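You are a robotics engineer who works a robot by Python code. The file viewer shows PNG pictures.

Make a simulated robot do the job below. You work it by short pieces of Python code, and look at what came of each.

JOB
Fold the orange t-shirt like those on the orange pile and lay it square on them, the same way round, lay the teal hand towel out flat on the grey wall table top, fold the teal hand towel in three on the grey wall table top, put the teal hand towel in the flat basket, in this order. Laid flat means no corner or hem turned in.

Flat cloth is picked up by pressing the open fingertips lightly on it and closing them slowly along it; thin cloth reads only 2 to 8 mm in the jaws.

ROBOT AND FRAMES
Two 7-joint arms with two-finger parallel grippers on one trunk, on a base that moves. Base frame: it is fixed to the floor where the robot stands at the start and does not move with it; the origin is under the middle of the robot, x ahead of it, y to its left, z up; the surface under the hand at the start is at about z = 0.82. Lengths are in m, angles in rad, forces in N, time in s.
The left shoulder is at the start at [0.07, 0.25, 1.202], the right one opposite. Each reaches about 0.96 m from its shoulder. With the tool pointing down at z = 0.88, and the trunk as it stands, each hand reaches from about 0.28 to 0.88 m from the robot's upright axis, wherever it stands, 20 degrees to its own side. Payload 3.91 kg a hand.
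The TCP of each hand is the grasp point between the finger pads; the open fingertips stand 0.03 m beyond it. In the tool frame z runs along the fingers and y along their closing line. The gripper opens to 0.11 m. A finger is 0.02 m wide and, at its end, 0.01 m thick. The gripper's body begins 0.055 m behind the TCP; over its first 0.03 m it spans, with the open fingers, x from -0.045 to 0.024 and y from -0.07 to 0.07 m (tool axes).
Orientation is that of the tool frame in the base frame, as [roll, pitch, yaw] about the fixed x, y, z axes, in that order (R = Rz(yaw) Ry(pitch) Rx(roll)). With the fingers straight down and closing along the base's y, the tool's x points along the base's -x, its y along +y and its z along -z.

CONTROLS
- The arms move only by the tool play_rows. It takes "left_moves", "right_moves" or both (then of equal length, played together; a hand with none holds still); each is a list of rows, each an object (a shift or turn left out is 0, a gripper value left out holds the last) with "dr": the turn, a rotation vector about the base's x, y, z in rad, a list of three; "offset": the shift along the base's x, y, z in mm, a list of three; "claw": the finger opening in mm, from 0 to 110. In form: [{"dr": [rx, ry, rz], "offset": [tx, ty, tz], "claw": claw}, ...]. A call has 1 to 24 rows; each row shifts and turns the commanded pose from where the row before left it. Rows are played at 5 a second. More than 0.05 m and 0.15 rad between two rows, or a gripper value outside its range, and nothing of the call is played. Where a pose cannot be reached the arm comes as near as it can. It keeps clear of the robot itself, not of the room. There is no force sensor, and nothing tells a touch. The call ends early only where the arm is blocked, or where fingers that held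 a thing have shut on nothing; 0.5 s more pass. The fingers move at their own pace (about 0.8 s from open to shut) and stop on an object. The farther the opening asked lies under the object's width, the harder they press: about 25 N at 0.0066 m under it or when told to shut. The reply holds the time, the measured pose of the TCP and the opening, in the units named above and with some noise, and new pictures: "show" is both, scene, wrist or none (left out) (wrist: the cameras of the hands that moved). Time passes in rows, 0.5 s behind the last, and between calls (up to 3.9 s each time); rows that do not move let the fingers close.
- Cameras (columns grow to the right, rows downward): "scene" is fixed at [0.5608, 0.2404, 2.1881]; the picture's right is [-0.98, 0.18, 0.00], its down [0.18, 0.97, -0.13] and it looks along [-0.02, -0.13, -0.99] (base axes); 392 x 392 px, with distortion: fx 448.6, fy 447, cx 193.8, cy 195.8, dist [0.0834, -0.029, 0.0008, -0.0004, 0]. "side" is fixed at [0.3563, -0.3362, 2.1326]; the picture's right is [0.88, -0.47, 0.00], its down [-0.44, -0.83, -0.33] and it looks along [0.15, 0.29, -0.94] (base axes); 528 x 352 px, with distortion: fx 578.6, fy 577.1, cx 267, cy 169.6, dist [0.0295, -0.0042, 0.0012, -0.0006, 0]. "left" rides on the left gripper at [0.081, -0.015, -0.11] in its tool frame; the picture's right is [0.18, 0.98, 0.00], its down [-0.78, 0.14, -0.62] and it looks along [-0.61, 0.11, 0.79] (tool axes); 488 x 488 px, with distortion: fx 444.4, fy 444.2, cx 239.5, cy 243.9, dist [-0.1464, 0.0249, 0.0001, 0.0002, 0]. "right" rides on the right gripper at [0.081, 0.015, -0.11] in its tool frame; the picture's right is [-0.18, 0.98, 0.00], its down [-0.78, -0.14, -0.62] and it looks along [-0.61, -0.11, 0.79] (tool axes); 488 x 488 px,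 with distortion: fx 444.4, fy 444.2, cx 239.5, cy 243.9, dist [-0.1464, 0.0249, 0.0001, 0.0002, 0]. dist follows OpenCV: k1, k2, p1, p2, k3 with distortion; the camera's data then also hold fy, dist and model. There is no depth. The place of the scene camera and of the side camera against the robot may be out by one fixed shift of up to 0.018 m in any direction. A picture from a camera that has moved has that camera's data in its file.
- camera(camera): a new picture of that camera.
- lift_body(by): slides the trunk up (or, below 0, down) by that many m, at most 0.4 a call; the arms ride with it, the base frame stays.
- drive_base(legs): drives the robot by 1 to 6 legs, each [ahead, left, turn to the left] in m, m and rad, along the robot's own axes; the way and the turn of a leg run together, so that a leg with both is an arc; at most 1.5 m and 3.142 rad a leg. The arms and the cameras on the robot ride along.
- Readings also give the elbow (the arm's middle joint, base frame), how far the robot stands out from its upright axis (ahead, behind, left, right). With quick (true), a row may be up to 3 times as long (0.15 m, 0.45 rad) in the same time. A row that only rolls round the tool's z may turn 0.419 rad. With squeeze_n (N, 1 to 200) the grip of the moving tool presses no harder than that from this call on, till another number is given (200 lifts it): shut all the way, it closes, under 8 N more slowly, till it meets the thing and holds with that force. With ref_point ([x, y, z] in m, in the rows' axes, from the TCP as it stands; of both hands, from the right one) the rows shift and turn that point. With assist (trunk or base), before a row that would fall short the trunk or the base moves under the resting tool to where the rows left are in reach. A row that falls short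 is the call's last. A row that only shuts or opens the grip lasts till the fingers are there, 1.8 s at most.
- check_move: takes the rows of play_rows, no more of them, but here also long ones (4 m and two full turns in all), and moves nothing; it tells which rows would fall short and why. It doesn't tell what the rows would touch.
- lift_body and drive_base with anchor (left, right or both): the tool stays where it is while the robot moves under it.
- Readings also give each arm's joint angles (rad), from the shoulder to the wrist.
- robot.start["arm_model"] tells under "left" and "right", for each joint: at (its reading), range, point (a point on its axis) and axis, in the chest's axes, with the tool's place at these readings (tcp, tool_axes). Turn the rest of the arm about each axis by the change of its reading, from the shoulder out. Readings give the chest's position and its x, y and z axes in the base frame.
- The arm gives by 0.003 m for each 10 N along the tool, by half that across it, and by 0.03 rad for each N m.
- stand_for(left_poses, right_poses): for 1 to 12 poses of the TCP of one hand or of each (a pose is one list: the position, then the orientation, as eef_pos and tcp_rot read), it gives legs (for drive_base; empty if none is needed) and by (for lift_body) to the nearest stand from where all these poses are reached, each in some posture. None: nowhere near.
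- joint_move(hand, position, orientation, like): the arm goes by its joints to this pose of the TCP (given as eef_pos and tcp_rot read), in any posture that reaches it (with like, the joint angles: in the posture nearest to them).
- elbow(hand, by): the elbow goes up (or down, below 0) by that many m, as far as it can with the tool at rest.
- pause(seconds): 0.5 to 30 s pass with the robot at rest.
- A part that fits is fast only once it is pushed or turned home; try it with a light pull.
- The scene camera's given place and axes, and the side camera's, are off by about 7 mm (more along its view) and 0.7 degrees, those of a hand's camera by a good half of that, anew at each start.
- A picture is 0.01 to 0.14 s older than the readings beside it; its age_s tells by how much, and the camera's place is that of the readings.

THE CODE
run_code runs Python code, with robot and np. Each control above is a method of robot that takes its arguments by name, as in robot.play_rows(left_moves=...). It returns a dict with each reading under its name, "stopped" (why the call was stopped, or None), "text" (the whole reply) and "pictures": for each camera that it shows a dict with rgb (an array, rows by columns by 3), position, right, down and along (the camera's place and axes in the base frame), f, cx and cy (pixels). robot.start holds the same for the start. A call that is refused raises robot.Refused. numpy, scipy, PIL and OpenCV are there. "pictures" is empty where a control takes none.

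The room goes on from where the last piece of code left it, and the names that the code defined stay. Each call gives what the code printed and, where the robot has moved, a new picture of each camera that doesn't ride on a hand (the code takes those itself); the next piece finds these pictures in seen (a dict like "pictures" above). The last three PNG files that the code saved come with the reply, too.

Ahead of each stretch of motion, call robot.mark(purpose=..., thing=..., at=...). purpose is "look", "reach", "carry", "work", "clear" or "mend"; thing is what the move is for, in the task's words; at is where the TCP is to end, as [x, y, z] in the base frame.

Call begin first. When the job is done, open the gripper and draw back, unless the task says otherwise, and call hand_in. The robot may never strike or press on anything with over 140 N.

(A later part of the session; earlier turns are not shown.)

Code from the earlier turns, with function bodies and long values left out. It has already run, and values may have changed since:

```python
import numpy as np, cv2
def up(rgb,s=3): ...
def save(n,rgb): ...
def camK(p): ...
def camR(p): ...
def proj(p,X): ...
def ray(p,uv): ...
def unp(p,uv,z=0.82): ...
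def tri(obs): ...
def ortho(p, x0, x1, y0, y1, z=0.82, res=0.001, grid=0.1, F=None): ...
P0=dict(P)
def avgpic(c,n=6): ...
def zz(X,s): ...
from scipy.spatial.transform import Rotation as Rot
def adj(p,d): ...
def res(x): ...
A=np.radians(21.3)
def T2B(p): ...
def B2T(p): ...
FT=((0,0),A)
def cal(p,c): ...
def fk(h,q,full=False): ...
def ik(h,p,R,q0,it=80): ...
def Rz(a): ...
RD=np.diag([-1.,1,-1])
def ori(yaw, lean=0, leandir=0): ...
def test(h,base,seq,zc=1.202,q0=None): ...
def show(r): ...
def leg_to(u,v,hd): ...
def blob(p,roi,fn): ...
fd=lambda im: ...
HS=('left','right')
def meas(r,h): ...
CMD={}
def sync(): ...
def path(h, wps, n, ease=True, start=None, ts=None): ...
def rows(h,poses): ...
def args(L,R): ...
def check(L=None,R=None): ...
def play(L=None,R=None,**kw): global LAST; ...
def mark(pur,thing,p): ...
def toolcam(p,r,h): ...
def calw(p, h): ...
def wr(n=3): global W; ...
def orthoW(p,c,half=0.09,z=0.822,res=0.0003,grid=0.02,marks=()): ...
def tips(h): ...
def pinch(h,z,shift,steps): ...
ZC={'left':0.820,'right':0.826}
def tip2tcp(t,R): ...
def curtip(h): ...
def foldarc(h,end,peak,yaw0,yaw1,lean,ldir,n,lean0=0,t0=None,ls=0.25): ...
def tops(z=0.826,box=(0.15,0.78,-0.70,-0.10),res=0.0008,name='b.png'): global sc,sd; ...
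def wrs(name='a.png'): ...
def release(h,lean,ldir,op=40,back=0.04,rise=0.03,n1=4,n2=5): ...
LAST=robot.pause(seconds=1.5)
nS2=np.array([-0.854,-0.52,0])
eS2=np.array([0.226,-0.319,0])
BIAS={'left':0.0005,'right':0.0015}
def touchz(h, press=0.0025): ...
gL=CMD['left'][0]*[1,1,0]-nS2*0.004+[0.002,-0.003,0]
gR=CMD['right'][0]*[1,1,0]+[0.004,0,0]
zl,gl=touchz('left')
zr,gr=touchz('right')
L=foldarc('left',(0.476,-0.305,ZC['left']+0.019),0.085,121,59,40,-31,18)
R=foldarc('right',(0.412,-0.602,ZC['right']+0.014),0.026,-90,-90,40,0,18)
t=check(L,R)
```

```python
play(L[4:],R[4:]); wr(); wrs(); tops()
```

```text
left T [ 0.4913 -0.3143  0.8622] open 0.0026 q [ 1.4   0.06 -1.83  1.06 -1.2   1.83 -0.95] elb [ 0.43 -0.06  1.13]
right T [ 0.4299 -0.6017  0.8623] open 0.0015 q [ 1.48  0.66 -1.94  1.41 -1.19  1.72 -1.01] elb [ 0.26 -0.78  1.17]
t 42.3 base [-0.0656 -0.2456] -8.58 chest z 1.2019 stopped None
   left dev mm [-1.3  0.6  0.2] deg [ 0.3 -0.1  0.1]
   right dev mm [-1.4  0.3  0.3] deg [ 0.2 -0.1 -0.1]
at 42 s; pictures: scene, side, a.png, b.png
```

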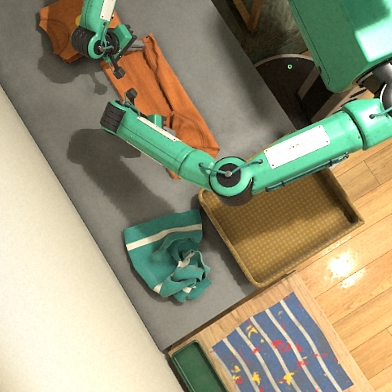

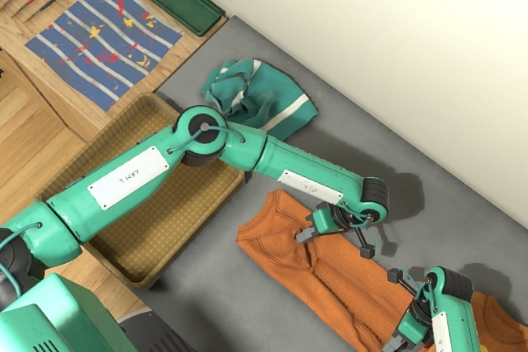

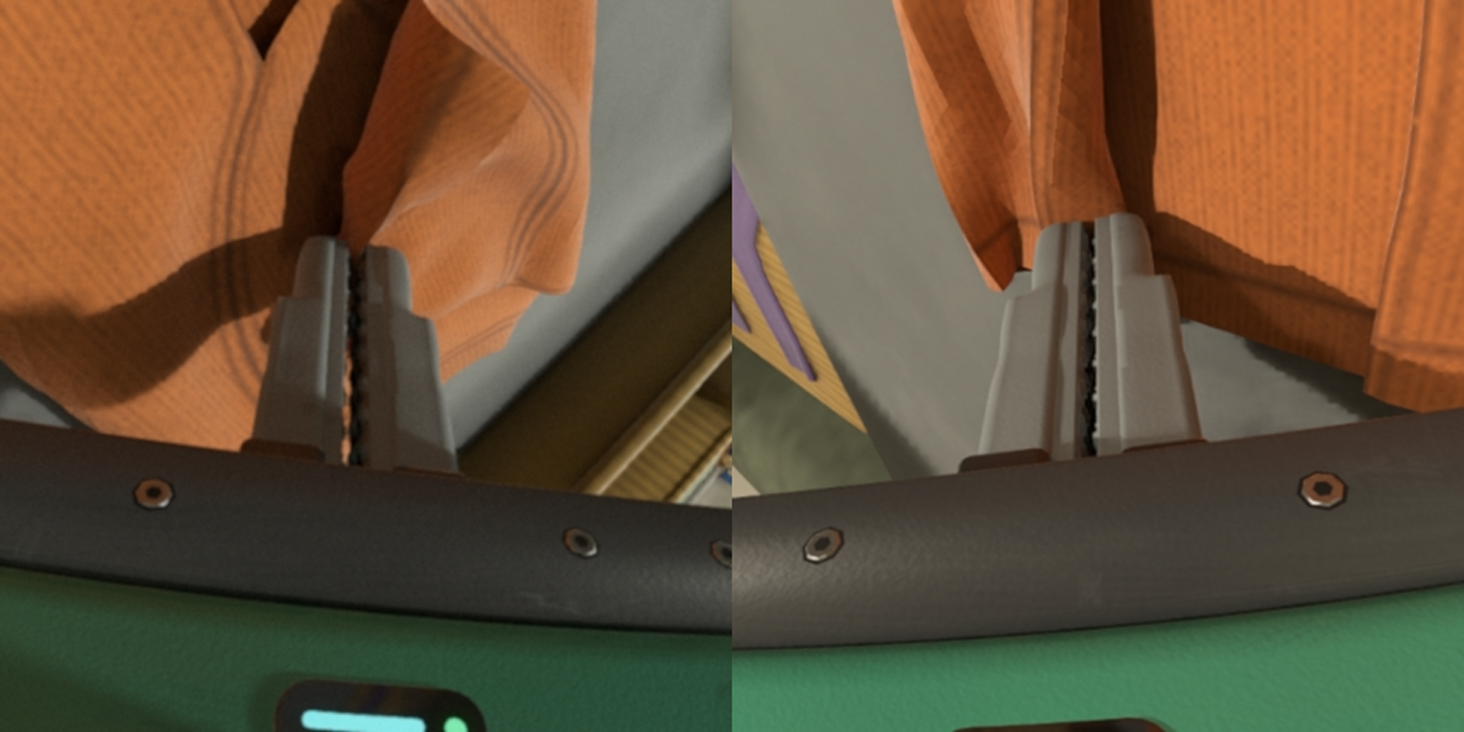

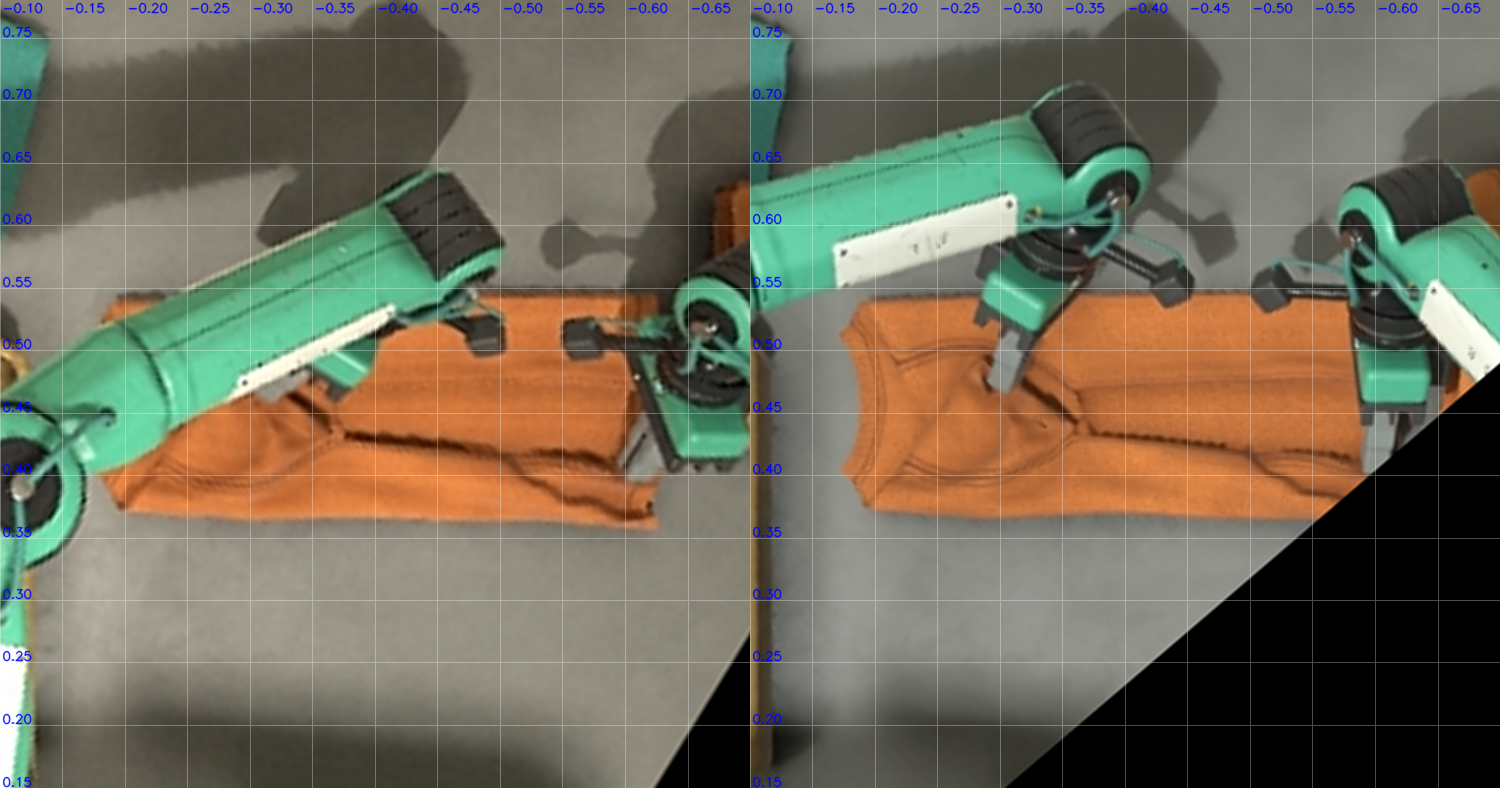

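```python
L=path('left',[(CMD['left'][0]+[0.009,-0.001,0.0],)],4); R=path('right',[(CMD['right'][0]+[0.020,0,0.0],)],4)
mark('work','orange t-shirt',R[-1][0])
play(L,R); wr(); wrs(); tops()
```

```text
left T [ 0.5002 -0.3152  0.8626] open 0.0026 q [ 1.4   0.05 -1.83  1.02 -1.21  1.84 -0.98] elb [ 0.43 -0.07  1.13]
right T [ 0.45   -0.6012  0.8623] open 0.0015 q [ 1.48  0.62 -1.93  1.33 -1.19  1.74 -1.04] elb [ 0.27 -0.77  1.16]
t 43.5 base [-0.0656 -0.2456] -8.58 chest z 1.2019 stopped None
   left dev mm [-1.4  0.7  0.6] deg [ 0.3 -0.3  0.1]
   right dev mm [-1.2  0.8  0.3] deg [ 0.2 -0.2 -0.1]
at 43 s; pictures: scene, side, a.png, b.png
```

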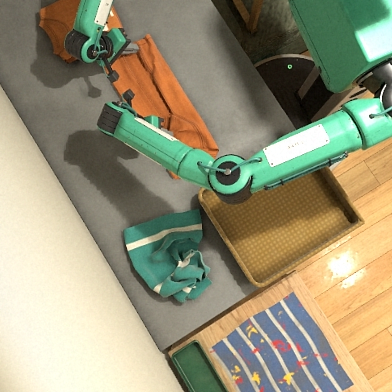

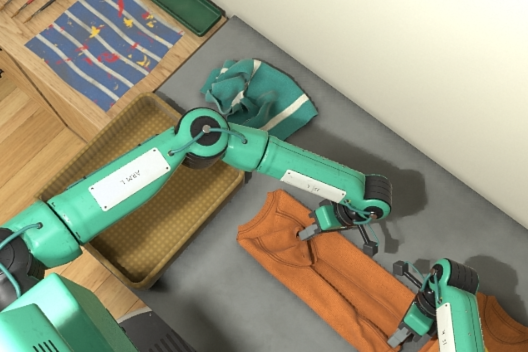

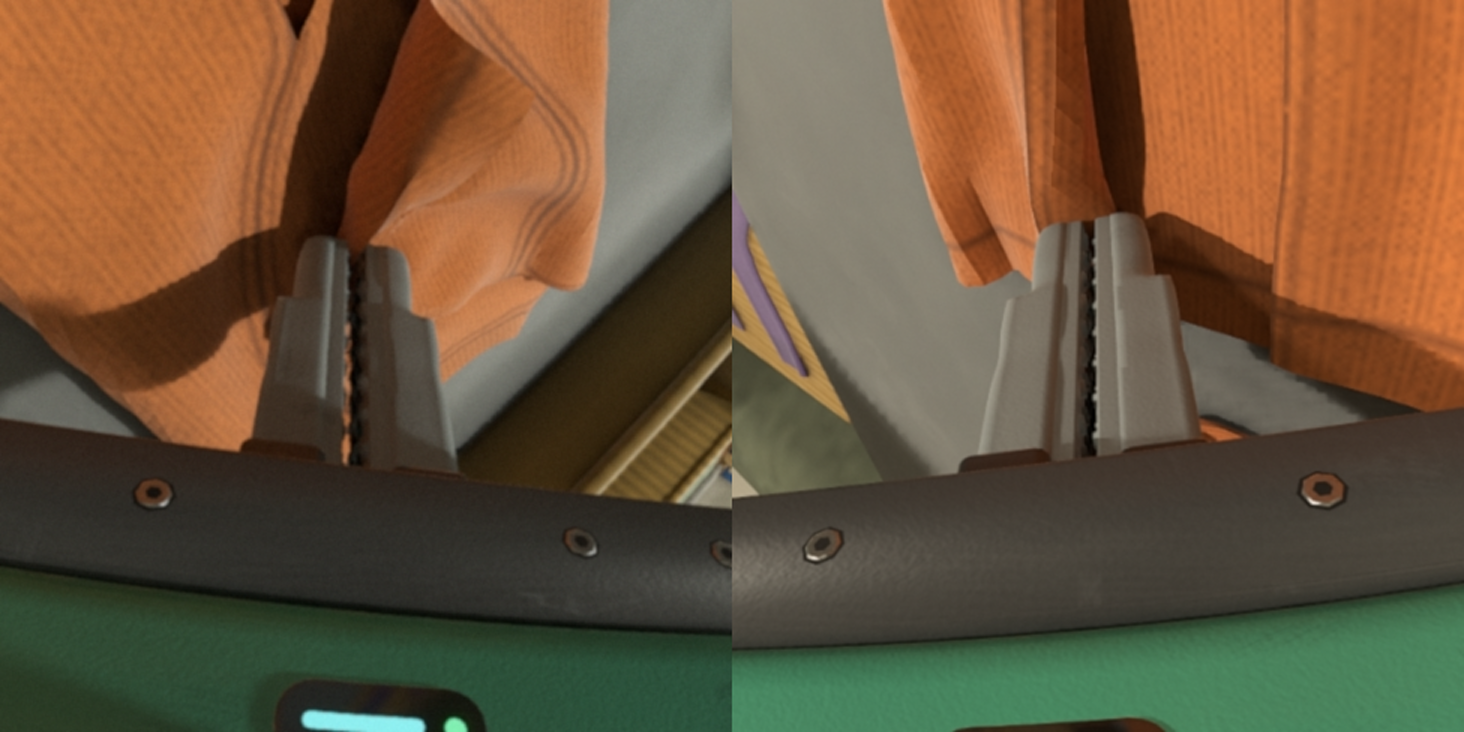

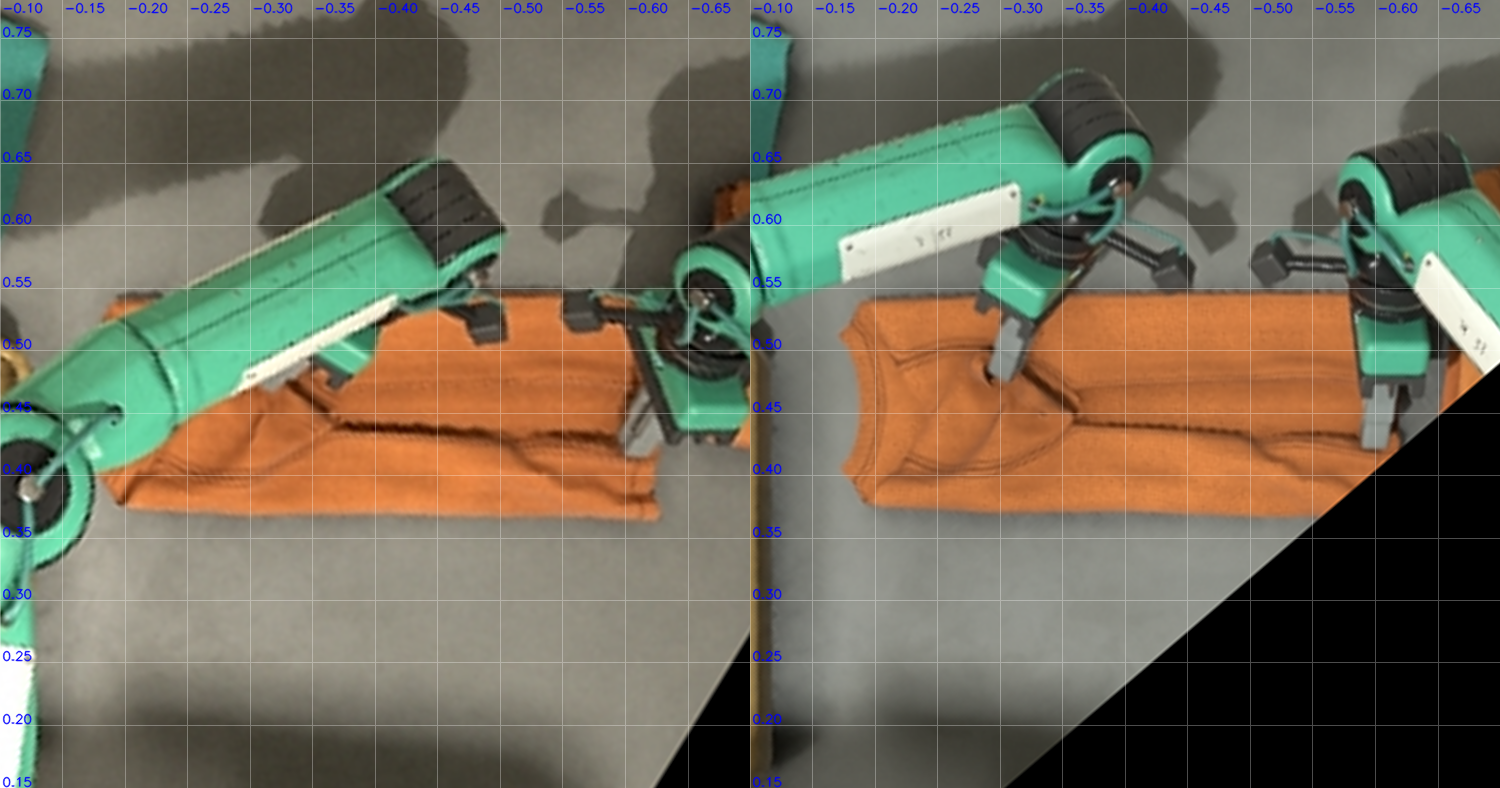

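```python
L=release('left',40,-31,back=0.045); R=release('right',40,0,back=0.035,rise=0.025)
mark('clear','orange t-shirt',L[-1][0])
play(L,R); wr(); wrs(); tops()
```

```text
left T [ 0.5277 -0.3319  0.9037] open 0.0396 q [ 1.47 -0.02 -1.87  0.88 -1.12  1.89 -1.05] elb [ 0.43 -0.1   1.16]
right T [ 0.4713 -0.6019  0.8997] open 0.0403 q [ 1.53  0.59 -1.92  1.28 -1.15  1.81 -1.06] elb [ 0.28 -0.76  1.18]
t 45.8 base [-0.0657 -0.2456] -8.58 chest z 1.2012 stopped None
   left dev mm [-0.6  0.1  0.1] deg [ 0.2 -0.   0.2]
   right dev mm [-1.2  0.1  1.1] deg [ 0.1 -0.  -0.1]
at 46 s; pictures: scene, side, a.png, b.png
```

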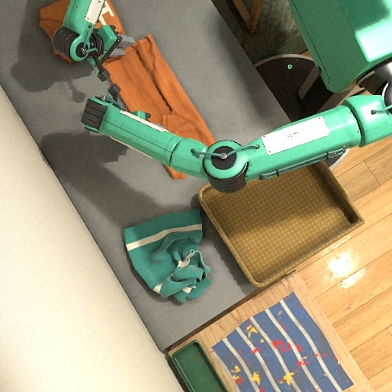

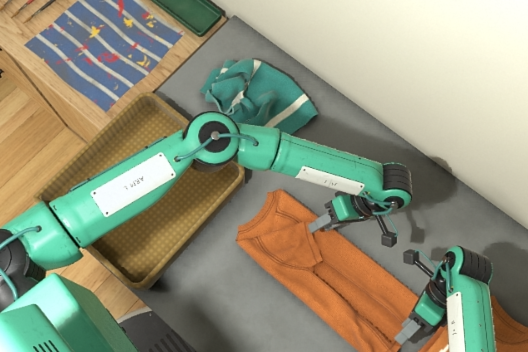

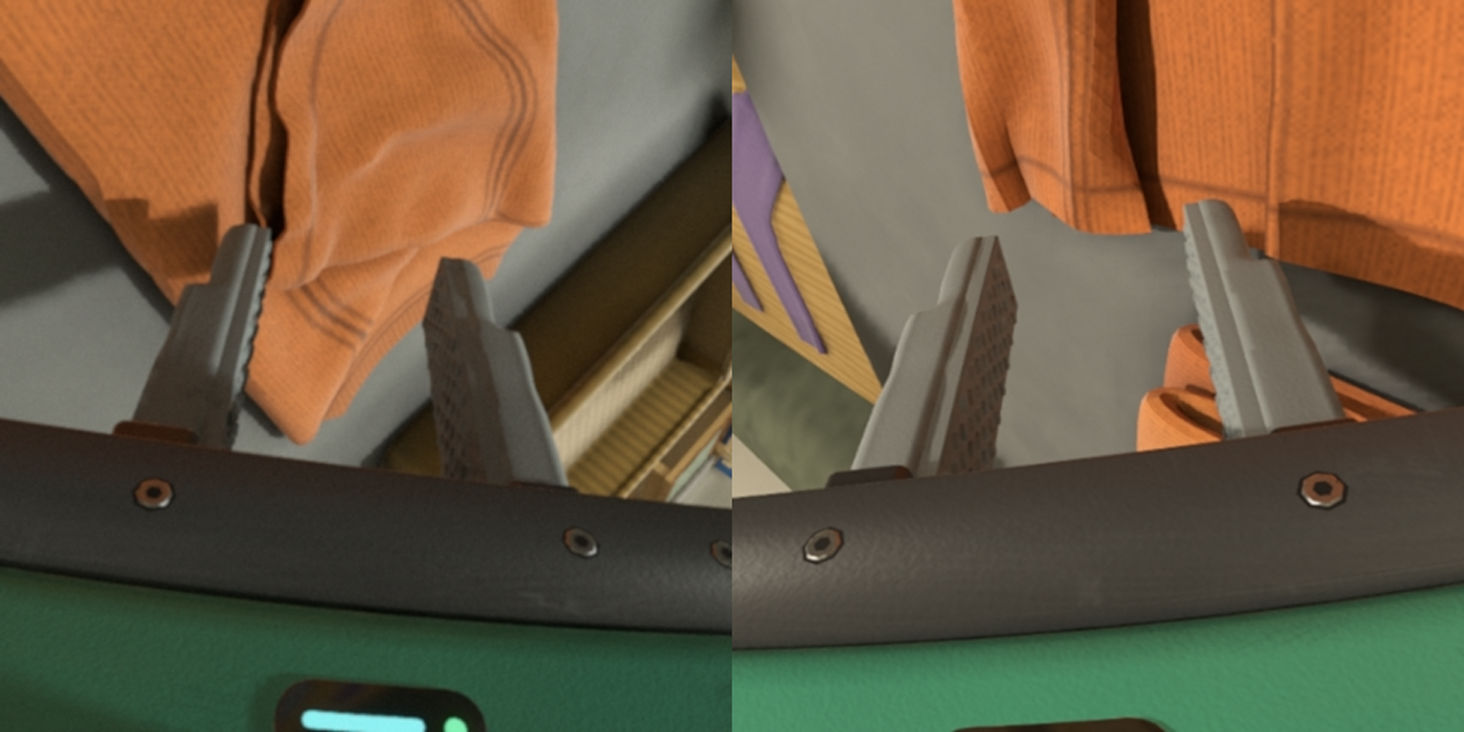

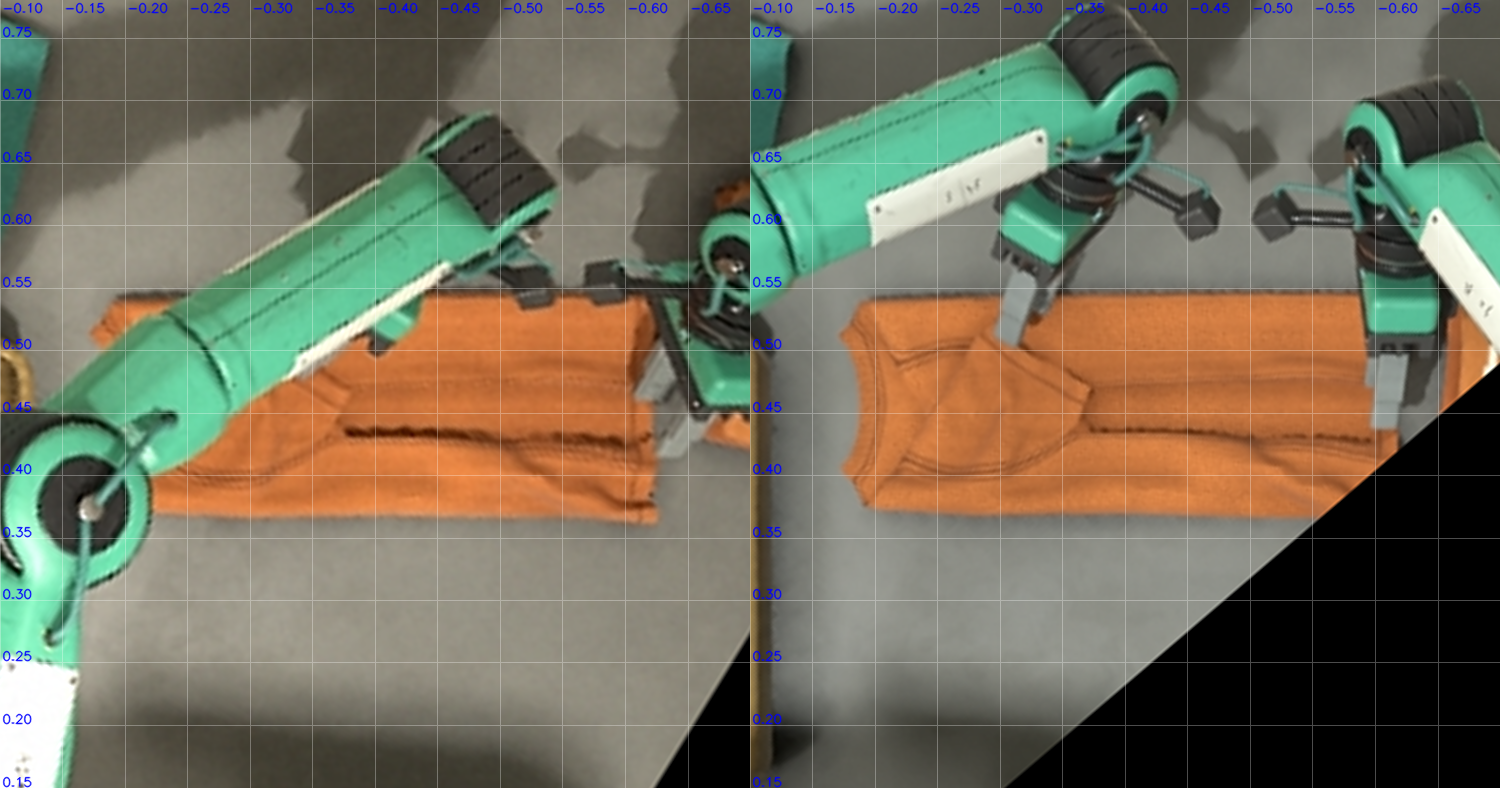

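```python
s0=cal(P0['scene'],'scene'); s1=cal(P0['side'],'side')
for z in (0.88,):
    save('a.png',np.hstack([ortho(p,0.08,0.60,-0.20,0.30,z=z,res=0.0007,F=FT,grid=0.02) for p in(s0,s1)]))
def basepose():
    b=LAST['robot x, y, heading']; t=B2T([b[0],b[1],0]); return t[0],t[1],np.degrees(b[2]-A)
def remap(pose,new):
    # a pose meant for the stand 'new', as it would be from the present stand
    b=basepose(); Rr=Rz(b[2]-new[2]); p=Rr@(np.array(pose[0])-[new[0],new[1],0])+[b[0],b[1],0]
    return [p,Rr@pose[1],pose[2]]
def ori2(yaw,lu=0,lv=0):
    # wrist leans lu deg toward +u, then lv deg toward +v
    return Rot.from_euler('x',-lv,degrees=True).as_matrix()@Rot.from_euler('y',lu,degrees=True).as_matrix()@Rz(yaw)@RD
def TP(t,R,c=0): return [tip2tcp(t,R),R,c]
def seq(yr,ll,lr,new):
    L=[TP((0.50,-0.42,0.93),ori2(120,10)),TP((0.528,-0.60,0.90),ori2(180,ll)),TP((0.528,-0.60,0.82),ori2(180,ll)),TP((0.528,-0.41,0.97),ori2(180,ll,10)),TP((0.528,-0.23,0.84),ori2(180,ll,25)),TP((0.528,-0.16,0.84),ori2(180,ll,0))]
    R=[TP((0.40,-0.68,0.93),ori2((yr-100)/2,0)),TP((0.388,-0.60,0.90),ori2(yr,-lr)),TP((0.388,-0.60,0.82),ori2(yr,-lr)),TP((0.388,-0.41,0.97),ori2(yr,-lr,10)),TP((0.388,-0.23,0.84),ori2(yr,-lr,25)),TP((0.388,-0.16,0.84),ori2(yr,-lr,0))]
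    return [remap(p,new) for p in L],[remap(p,new) for p in R]
new=(-0.02,-0.235,-24)
for yr,ll,lr in [(0,0,0),(0,8,8),(-180,10,10),(-180,15,15),(-180,20,20)]:
    print(yr,ll,lr); L,R=seq(yr,ll,lr,new); print(robot.check_move(**args(L,R))['text'])
```

```text
0 0 0
every row is in reach
0 8 8
every row is in reach
-180 10 10
every row is in reach
-180 15 15
every row is in reach
-180 20 20
every row is in reach
at 46 s; pictures: scene, side, a.png
```

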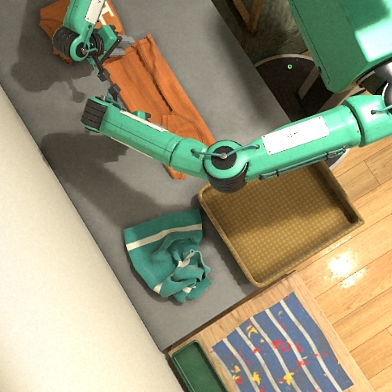

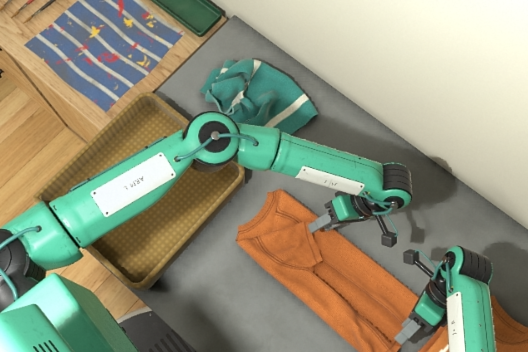

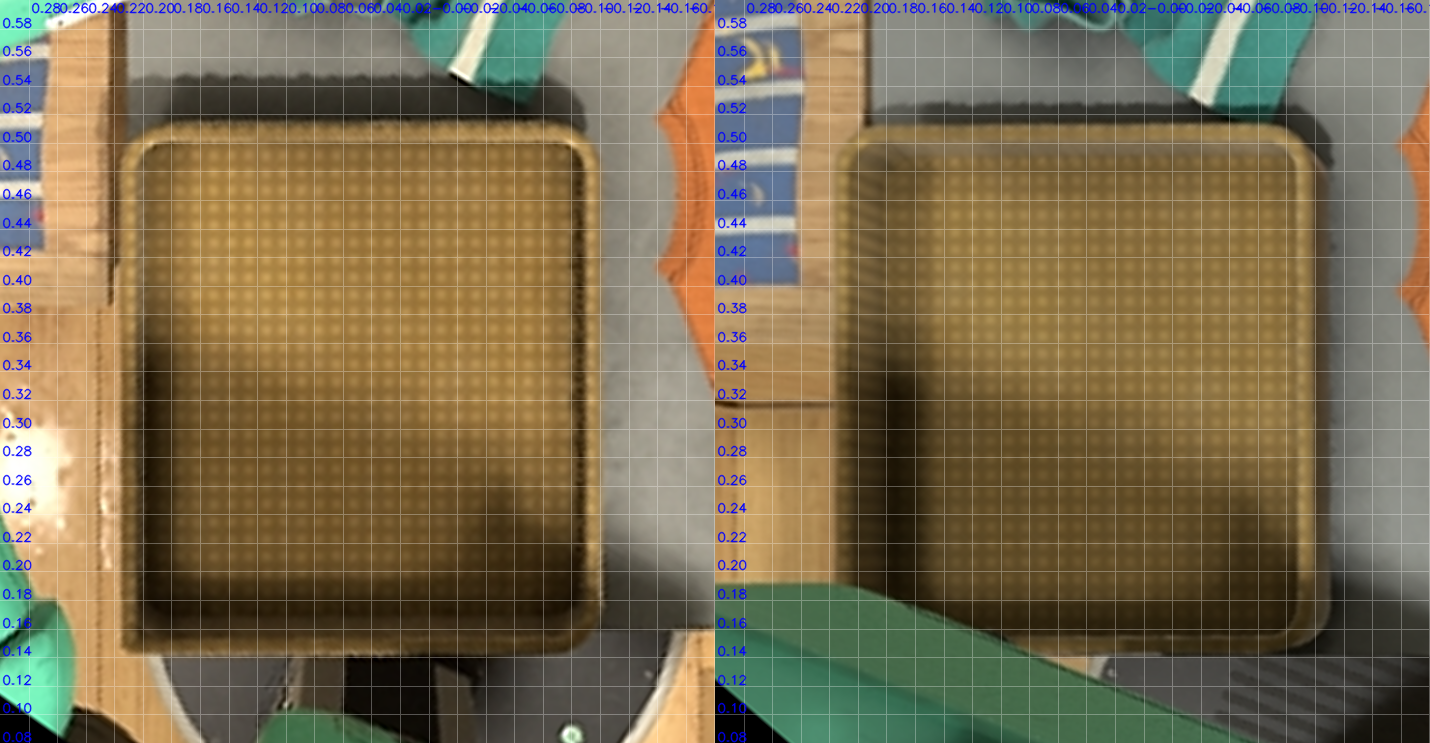

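```python
L,R=seq(-180,0,0,new); print('inward no lean:',robot.check_move(**args(L,R))['text'])
L,R=seq(-180,-10,-10,new); print('leaning together:',robot.check_move(**args(L,R))['text'])
def segd(a,b,c,d):
    s=np.linspace(0,1,25)[:,None]; X=a+(b-a)*s; Y=c+(d-c)*s
    return np.linalg.norm(X[:,None]-Y[None],axis=2).min()
def sim(Ls,Rs,base=None,verbose=True):
    base=base or basepose(); Rb=Rz(base[2]); o=np.array([base[0],base[1],1.202]); q={h:np.array(LAST[h+'_joint angles']) for h in HS}
    prev={h:fk(h,q[h]) for h in HS}
    for pl,pr in zip(Ls,Rs):
        G={};E={}
        for h,(p,R,c) in (('left',pl),('right',pr)):
            pc=Rb.T@(p-o); Rc=Rb.T@R; p0,R0=prev[h]; rv=Rot.from_matrix(Rc@R0.T).as_rotvec()
            for s in np.linspace(0.125,1,8): q[h],e,pt=ik(h,p0+(pc-p0)*s,Rot.from_rotvec(rv*s).as_matrix()@R0,q[h])
            prev[h]=(pc,Rc); E[h]=e; el=Rb@pt[3]+o; w=Rb@pt[5]+o
            cam=p+R@np.array([0.085,-0.015 if h=='left' else 0.015,-0.115])
            G[h]={'fore':(el,w,0.05),'hand':(w,p-0.09*R[:,2],0.05),'body':(p+R@np.array([-0.01,-0.045,-0.08]),p+R@np.array([-0.01,0.045,-0.08]),0.035),'cam':(cam,cam+R@np.array([-0.04,0,-0.02]),0.022)}
        d=min((segd(a[0],a[1],b[0],b[1])-a[2]-b[2],ka,kb) for ka,a in G['left'].items() for kb,b in G['right'].items())
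        print(np.round(pl[0],2),np.round(pr[0],2),'err %.3f %.3f'%(E['left'],E['right']),'gap %.3f %s-%s'%d,np.round(q['left'][[1,3,4,5,6]],1),np.round(q['right'][[1,3,4,5,6]],1))
def seq2(yr,ll,lr):
    L=[TP((0.50,-0.42,0.93),ori2(120,10)),TP((0.528,-0.60,0.82),ori2(180,ll)),TP((0.528,-0.41,0.97),ori2(180,ll,10)),TP((0.528,-0.23,0.84),ori2(180,ll,25)),TP((0.528,-0.16,0.84),ori2(180,ll,0))]
    R=[TP((0.40,-0.68,0.93),ori2((yr-100)/2,0)),TP((0.388,-0.60,0.82),ori2(yr,-lr)),TP((0.388,-0.41,0.97),ori2(yr,-lr,10)),TP((0.388,-0.23,0.84),ori2(yr,-lr,25)),TP((0.388,-0.16,0.84),ori2(yr,-lr,0))]
    return L,R
for a in [(0,0,0),(0,8,8),(-180,15,15)]:
    print(a); sim(*seq2(*a),base=new)
def carry(ll,lr,yr=-180):
    L=[];R=[]
    for c,ang,ln in [((0.458,-0.385,0.83),0,0),((0.458,-0.33,1.0),0,0),((0.50,-0.45,1.12),30,10),((0.60,-0.65,1.12),65,25),((0.655,-0.76,1.06),86,30),((0.53,-0.752,0.95),86,35),((0.445,-0.746,0.885),86,40)]:
        Q=Rz(ang)
        L.append(TP(c+Q@[0.07,0,0],Q@ori2(180,ll,ln))); R.append(TP(c+Q@[-0.07,0,0],Q@ori2(yr,-lr,ln)))
    return L,R
print('carry'); L,R=seq2(-180,15,15); L2,R2=carry(15,15); sim(L[:1]+L[3:4]+L2,R[:1]+R[3:4]+R2,base=new)
print(robot.check_move(**args([remap(p,new) for p in L[:1]+L[3:4]+L2],[remap(p,new) for p in R[:1]+R[3:4]+R2]))['text'])
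```

```text
inward no lean: every row is in reach
leaning together: left hand would fall short: row 2 (row 2: the arm would meet the other arm; short by 0.029 m and 0.175 rad; another posture of the arm reaches the last pose; with assist the robot looks for a place from which the rows are in reach)
right hand would fall short: row 2 (row 2: the arm would meet the other arm; short by 0.006 m and 0.052 rad; another posture of the arm reaches the last pose; with assist the robot looks for a place from which the rows are in reach)
(0, 0, 0)
[ 0.51 -0.42  0.96] [ 0.4  -0.68  0.96] err 0.000 0.000 gap 0.154 body-cam [ 0.4  1.6 -1.2  1.3  0.5] [ 0.8  1.8 -1.6  1.4 -1.7]
[ 0.53 -0.6   0.85] [ 0.39 -0.6   0.85] err 0.000 0.000 gap 0.038 fore-hand [-0.2  0.9 -1.3  1.2  1.5] [ 0.7  1.9 -1.8  1.2 -2.3]
[ 0.53 -0.4   1.  ] [ 0.39 -0.4   1.  ] err 0.000 0.000 gap 0.040 hand-hand [ 0.5  1.8 -1.3  1.   1.6] [ 0.2  2.  -1.5  1.6 -1.9]
[ 0.53 -0.22  0.87] [ 0.39 -0.22  0.87] err 0.000 0.000 gap 0.039 fore-fore [ 1.   2.1 -1.7  0.6  1.4] [-0.3  1.5 -1.8  1.8 -1.7]
[ 0.53 -0.16  0.87] [ 0.39 -0.16  0.87] err 0.000 0.000 gap 0.039 fore-fore [ 0.9  2.1 -1.7  1.   1.5] [-0.3  1.6 -1.9  1.5 -1.7]
(0, 8, 8)
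[ 0.51 -0.42  0.96] [ 0.4  -0.68  0.96] err 0.000 0.000 gap 0.154 body-cam [ 0.4  1.6 -1.2  1.3  0.5] [ 0.8  1.8 -1.6  1.4 -1.7]
[ 0.53 -0.6   0.85] [ 0.38 -0.6   0.85] err 0.000 0.000 gap 0.073 hand-hand [-0.2  0.8 -1.2  1.2  1.3] [ 0.7  2.  -1.9  1.1 -2.2]
[ 0.53 -0.4   1.  ] [ 0.38 -0.4   1.  ] err 0.000 0.000 gap 0.073 hand-hand [ 0.5  1.7 -1.2  1.1  1.5] [ 0.3  2.  -1.7  1.5 -1.8]
[ 0.53 -0.22  0.87] [ 0.38 -0.22  0.87] err 0.000 0.000 gap 0.073 hand-hand [ 1.   2.  -1.4  0.7  1.1] [-0.3  1.6 -2.   1.8 -1.6]
[ 0.53 -0.16  0.87] [ 0.38 -0.16  0.87] err 0.000 0.000 gap 0.073 hand-hand [ 0.9  2.  -1.5  1.1  1.4] [-0.3  1.6 -2.   1.5 -1.6]
(-180, 15, 15)
[ 0.51 -0.42  0.96] [ 0.4  -0.68  0.96] err 0.000 0.000 gap 0.140 cam-cam [ 0.4  1.6 -1.2  1.3  0.5] [ 0.8  1.8 -1.5  1.3 -0.1]
[ 0.54 -0.6   0.85] [ 0.38 -0.6   0.85] err 0.000 0.000 gap 0.063 hand-cam [-0.2  0.7 -1.1  1.3  1.2] [ 0.8  2.  -2.1  1.   1. ]
[ 0.54 -0.4   1.  ] [ 0.38 -0.4   1.  ] err 0.000 0.000 gap 0.063 hand-cam [ 0.5  1.6 -1.1  1.2  1.4] [ 0.3  2.1 -1.8  1.5  1.4]
[ 0.54 -0.22  0.87] [ 0.38 -0.22  0.87] err 0.000 0.000 gap 0.063 hand-cam [ 1.   1.9 -1.2  0.8  1. ] [-0.3  1.6 -2.1  1.8  1.5]
[ 0.54 -0.16  0.87] [ 0.38 -0.16  0.87] err 0.000 0.000 gap 0.063 hand-cam [ 0.9  1.9 -1.4  1.1  1.2] [-0.2  1.7 -2.2  1.5  1.6]
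carry
[ 0.51 -0.42  0.96] [ 0.4  -0.68  0.96] err 0.000 0.000 gap 0.140 cam-cam [ 0.4  1.6 -1.2  1.3  0.5] [ 0.8  1.8 -1.5  1.3 -0.1]
[ 0.54 -0.22  0.87] [ 0.38 -0.22  0.87] err 0.000 0.000 gap 0.063 hand-cam [ 1.   1.9 -1.2  0.8  1. ] [-0.3  1.6 -2.1  1.8  1.5]
[ 0.54 -0.38  0.86] [ 0.38 -0.38  0.86] err 0.000 0.000 gap 0.063 hand-cam [ 0.4  1.5 -1.2  1.1  1.4] [ 0.3  2.  -2.2  1.4  1.4]
[ 0.54 -0.33  1.03] [ 0.38 -0.33  1.03] err 0.000 0.000 gap 0.063 hand-cam [ 0.6  1.7 -1.1  1.3  1.4] [ 0.2  2.1 -1.8  1.6  1.5]
[ 0.56 -0.41  1.15] [ 0.43 -0.48  1.15] err 0.000 0.000 gap 0.063 hand-cam [ 0.5  1.6 -1.   1.2  1.8] [ 0.5  2.  -1.6  1.6  0.5]
[ 0.62 -0.57  1.15] [ 0.56 -0.72  1.15] err 0.000 0.000 gap 0.063 hand-cam [ 0.1  1.3 -1.2  0.9  2.5] [ 0.7  1.5 -1.7  1.3 -0.8]
[ 0.65 -0.68  1.09] [ 0.64 -0.84  1.09] err 0.000 0.000 gap 0.063 hand-cam [-0.3  0.8 -1.2  0.9  2.9] [ 0.5  0.8 -1.5  1.2 -1.7]
[ 0.52 -0.67  0.97] [ 0.51 -0.83  0.97] err 0.073 0.000 gap 0.063 hand-cam [-0.4  1.1 -1.   0.6  3. ] [ 0.9  1.5 -1.5  1.  -1.6]
[ 0.43 -0.67  0.91] [ 0.42 -0.82  0.91] err 0.144 0.000 gap 0.063 hand-cam [-0.4  1.3 -1.   0.5  3. ] [ 1.2  1.7 -1.6  0.7 -1.6]
left hand would fall short: row 9 (row 9: joint 5, 7 at its end (1 is at the shoulder); short by 0.081 m and 0.07 rad; another posture of the arm reaches the last pose; with assist the robot looks for a place from which the rows are in reach)
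at 46 s; pictures: scene, side
```

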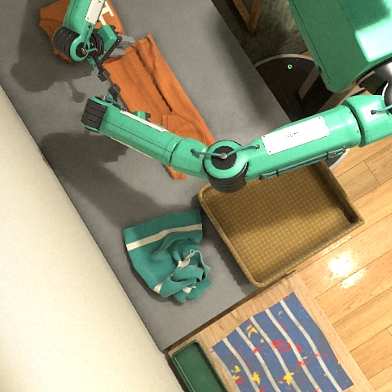

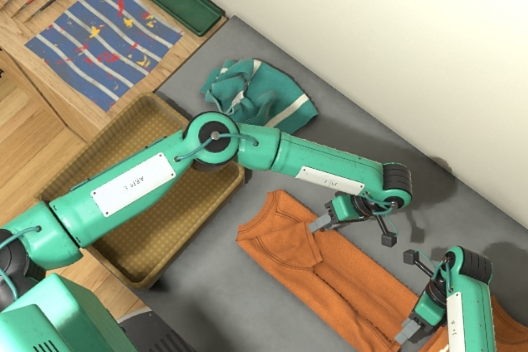

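```python
def carry(ll,lr,yl=180,yr=-180,fin=40):
    L=[];R=[]
    for c,ang,ln in [((0.458,-0.385,0.83),0,0),((0.458,-0.33,1.0),0,0),((0.50,-0.45,1.12),30,10),((0.60,-0.65,1.12),65,22),((0.655,-0.76,1.06),86,25),((0.53,-0.752,0.95),86,(25+fin)/2),((0.445,-0.746,0.885),86,fin),((0.39,-0.744,0.885),86,10)]:
        Q=Rz(ang)
        L.append(TP(c+Q@[0.07,0,0],Q@ori2(yl,ll,ln))); R.append(TP(c+Q@[-0.07,0,0],Q@ori2(yr,-lr,ln)))
    return L,R
for new in [(-0.02,-0.235,-24),(-0.02,-0.235,-18)]:
  for ll,lr,yl,fin in [(6,6,180,40),(6,6,180,25),(6,6,160,40),(0,10,165,35),(18,18,0,40),(22,22,0,40)]:
    L,R=seq2(-180,6,6); L2,R2=carry(ll,lr,yl,fin=fin)
    Lp=L[:1]+L[1:2]+L[3:4] if yl>90 else [TP((0.53,-0.3,0.93),ori2(30,20))]*3
    Rp=R[:1]+R[1:2]+R[3:4] if yl>90 else [R[0],R[0],R[0]]
    print(new,ll,lr,yl,fin,robot.check_move(**args([remap(p,new) for p in Lp+L2],[remap(p,new) for p in Rp+R2]))['text'][:200])
```

```text
(-0.02, -0.235, -24) 6 6 180 40 left hand would fall short: row 10, 11 (row 10: joint 5, 7 at its end (1 is at the shoulder); short by 0.076 m and 0.087 rad; another posture of the arm reaches the last pose; with assist the robot lo
(-0.02, -0.235, -24) 6 6 180 25 left hand would fall short: row 11 (row 11: the arm would meet the robot's body; short by 0.036 m and 0.209 rad; another posture of the arm reaches the last pose; with assist the robot looks for a pla
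(-0.02, -0.235, -24) 6 6 160 40 every row is in reach
(-0.02, -0.235, -24) 0 10 165 35 left hand would fall short: row 8 (row 8: joint 2 at its end (1 is at the shoulder); short by 0.005 m and 0.017 rad; another posture of the arm reaches the last pose; with assist the robot looks for a
(-0.02, -0.235, -24) 18 18 0 40 every row is in reach
(-0.02, -0.235, -24) 22 22 0 40 every row is in reach
(-0.02, -0.235, -18) 6 6 180 40 left hand would fall short: row 8, 9, 10, 11 (row 8: joint 2 at its end (1 is at the shoulder); short by 0.022 m and 0.07 rad; another posture of the arm reaches the last pose; with assist the robot l
(-0.02, -0.235, -18) 6 6 180 25 left hand would fall short: row 8, 9, 10, 11 (row 8: joint 2 at its end (1 is at the shoulder); short by 0.022 m and 0.07 rad; another posture of the arm reaches the last pose; with assist the robot l
(-0.02, -0.235, -18) 6 6 160 40 left hand would fall short: row 8, 9 (row 8: joint 2 at its end (1 is at the shoulder); short by 0.022 m and 0.07 rad; another posture of the arm reaches the last pose; with assist the robot looks for
(-0.02, -0.235, -18) 0 10 165 35 left hand would fall short: row 8, 9, 10, 11 (row 8: joint 2 at its end (1 is at the shoulder); short by 0.042 m and 0.122 rad; no clear posture reaches the last pose from here; it does with the base 
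(-0.02, -0.235, -18) 18 18 0 40 every row is in reach
(-0.02, -0.235, -18) 22 22 0 40 every row is in reach
at 46 s; pictures: scene, side
```

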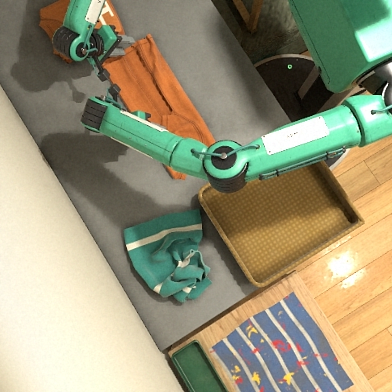

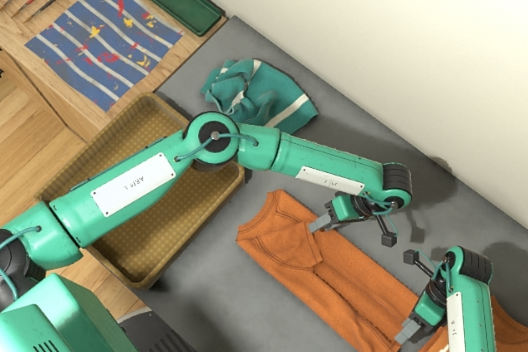

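```python
new=(-0.02,-0.235,-26)
RL=ori2(180,6); RR=ori2(-180,-6)
pl=remap(TP((0.529,-0.598,0.885),RL,45),new); pr=remap(TP((0.388,-0.598,0.885),RR,45),new)
print(pl[0],pr[0])
L=path('left',[((0.555,-0.36,0.93),ori2(110,18),45),pl],24); R=path('right',[((0.44,-0.58,0.925),ori2(-115,10),45),pr],24)
t=check(L,R); sim(L[3::4],R[3::4])
L3,R3=seq2(-180,6,6); L2,R2=carry(8,8,162)
print(robot.check_move(**args([L[11],L[-1]]+[remap(p,new) for p in L3[1:]+L2],[R[11],R[-1]]+[remap(p,new) for p in R3[1:]+R2]))['text'])
```

```text
[ 0.56977805 -0.42666943  0.91483566] [ 0.42926057 -0.4707579   0.91483566]
left_moves max step 5.7 0.129
right_moves max step 10.2 0.081
every row is in reach
[ 0.54 -0.34  0.92] [ 0.46 -0.6   0.91] err 0.000 0.000 gap 0.040 cam-cam [-0.   0.9 -1.1  1.8 -0.8] [ 0.6  1.4 -1.2  1.7 -0.9]
[ 0.55 -0.35  0.93] [ 0.45 -0.59  0.92] err 0.000 0.000 gap 0.080 cam-cam [ 0.1  1.  -1.1  1.6 -0.4] [ 0.7  1.6 -1.3  1.5 -0.6]
[ 0.56 -0.37  0.93] [ 0.44 -0.57  0.92] err 0.000 0.000 gap 0.070 body-cam [ 0.1  1.1 -1.1  1.4  0.1] [ 0.8  1.8 -1.4  1.4 -0.3]
[ 0.57 -0.39  0.93] [ 0.43 -0.54  0.92] err 0.000 0.000 gap 0.035 body-cam [ 0.   1.1 -1.1  1.3  0.6] [ 0.8  1.9 -1.5  1.3  0.1]
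[ 0.57 -0.41  0.92] [ 0.43 -0.5   0.92] err 0.000 0.000 gap 0.021 body-cam [-0.   1.  -1.1  1.3  1.1] [ 0.7  1.9 -1.6  1.2  0.6]
[ 0.57 -0.43  0.91] [ 0.43 -0.47  0.91] err 0.000 0.000 gap 0.017 hand-cam [-0.1  1.  -1.1  1.2  1.4] [ 0.7  2.  -1.7  1.2  0.9]
every row is in reach
at 46 s; pictures: scene, side
```

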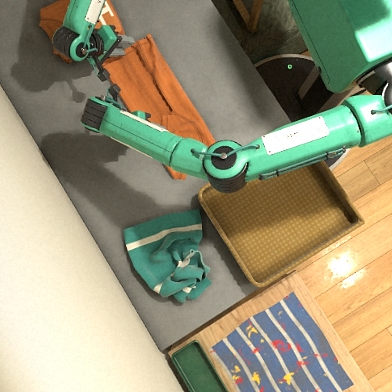

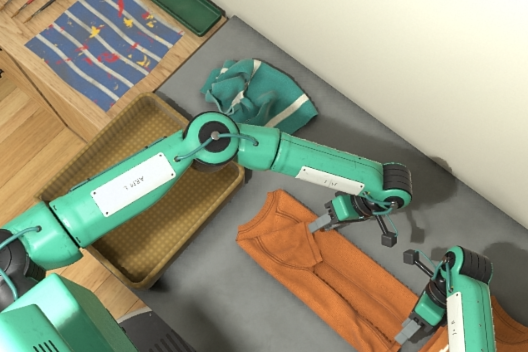

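```python
RL=ori2(180,9); RR=ori2(-180,-9)
pl=remap(TP((0.529,-0.598,0.885),RL,45),new); pr=remap(TP((0.388,-0.598,0.885),RR,45),new)
L=path('left',[((0.555,-0.36,0.93),ori2(110,20),45),pl],22); R=path('right',[((0.44,-0.58,0.925),ori2(-115,10),45),pr],22)
t=check(L,R)
def drive(new,**kw):
    global LAST
    b0=basepose(); m0={h:meas(LAST,h) for h in HS}
    LAST=robot.drive_base(legs=[leg_to(*new)],**kw); show(LAST)
    if LAST['stopped']: sync(); return
    b1=basepose(); Rr=Rz(b1[2]-b0[2])
    for h in HS:
        if kw.get('anchor') in (h,'both'): continue
        CMD[h][0]=Rr@(CMD[h][0]-[b0[0],b0[1],0])+[b1[0],b1[1],0]; CMD[h][1]=Rr@CMD[h][1]
    for h in HS: print(h,'dev',np.round(1000*(meas(LAST,h)[0]-CMD[h][0]),1))
if 'every row' in t:
    mark('reach','orange t-shirt',(0.533,-0.598,0.855))
    play(L,R); drive(new); wr(); wrs(); tops()
    save('c.png',np.hstack([orthoW(W[h],curtip(h),z=ZC[h]+0.004,marks=tips(h)) for h in HS]))
```

```text
left_moves max step 6.2 0.139
right_moves max step 11.0 0.089
every row is in reach
left T [ 0.5705 -0.4259  0.915 ] open 0.0458 q [ 1.65 -0.04 -2.03  1.03 -1.09  1.25  1.4 ] elb [ 0.43 -0.1   1.23]
right T [ 0.4264 -0.4718  0.9153] open 0.0433 q [ 1.63  0.73 -1.92  2.05 -1.81  1.18  0.93] elb [ 0.24 -0.8   1.21]
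t 51.0 base [-0.0656 -0.2456] -8.58 chest z 1.2025 stopped None
   left dev mm [-0.8  0.3  0.4] deg [ 0.   0.3 -0.1]
   right dev mm [-1.3 -0.6  0.7] deg [0.1 0.1 0.1]
left T [ 0.5325 -0.5974  0.9143] open 0.0458 q [ 1.65 -0.04 -2.03  1.03 -1.09  1.25  1.4 ] elb [ 0.5  -0.25  1.23]
right T [ 0.3813 -0.5975  0.9155] open 0.0433 q [ 1.63  0.73 -1.92  2.06 -1.81  1.18  0.93] elb [ 0.11 -0.85  1.21]
t 52.2 base [-0.0152 -0.2366] -26.0 chest z 1.2025 stopped None
left dev [-6.   2.1 -0.3]
right dev [-6.7  2.   0.9]
at 52 s; pictures: scene, side, a.png, b.png, c.png
```

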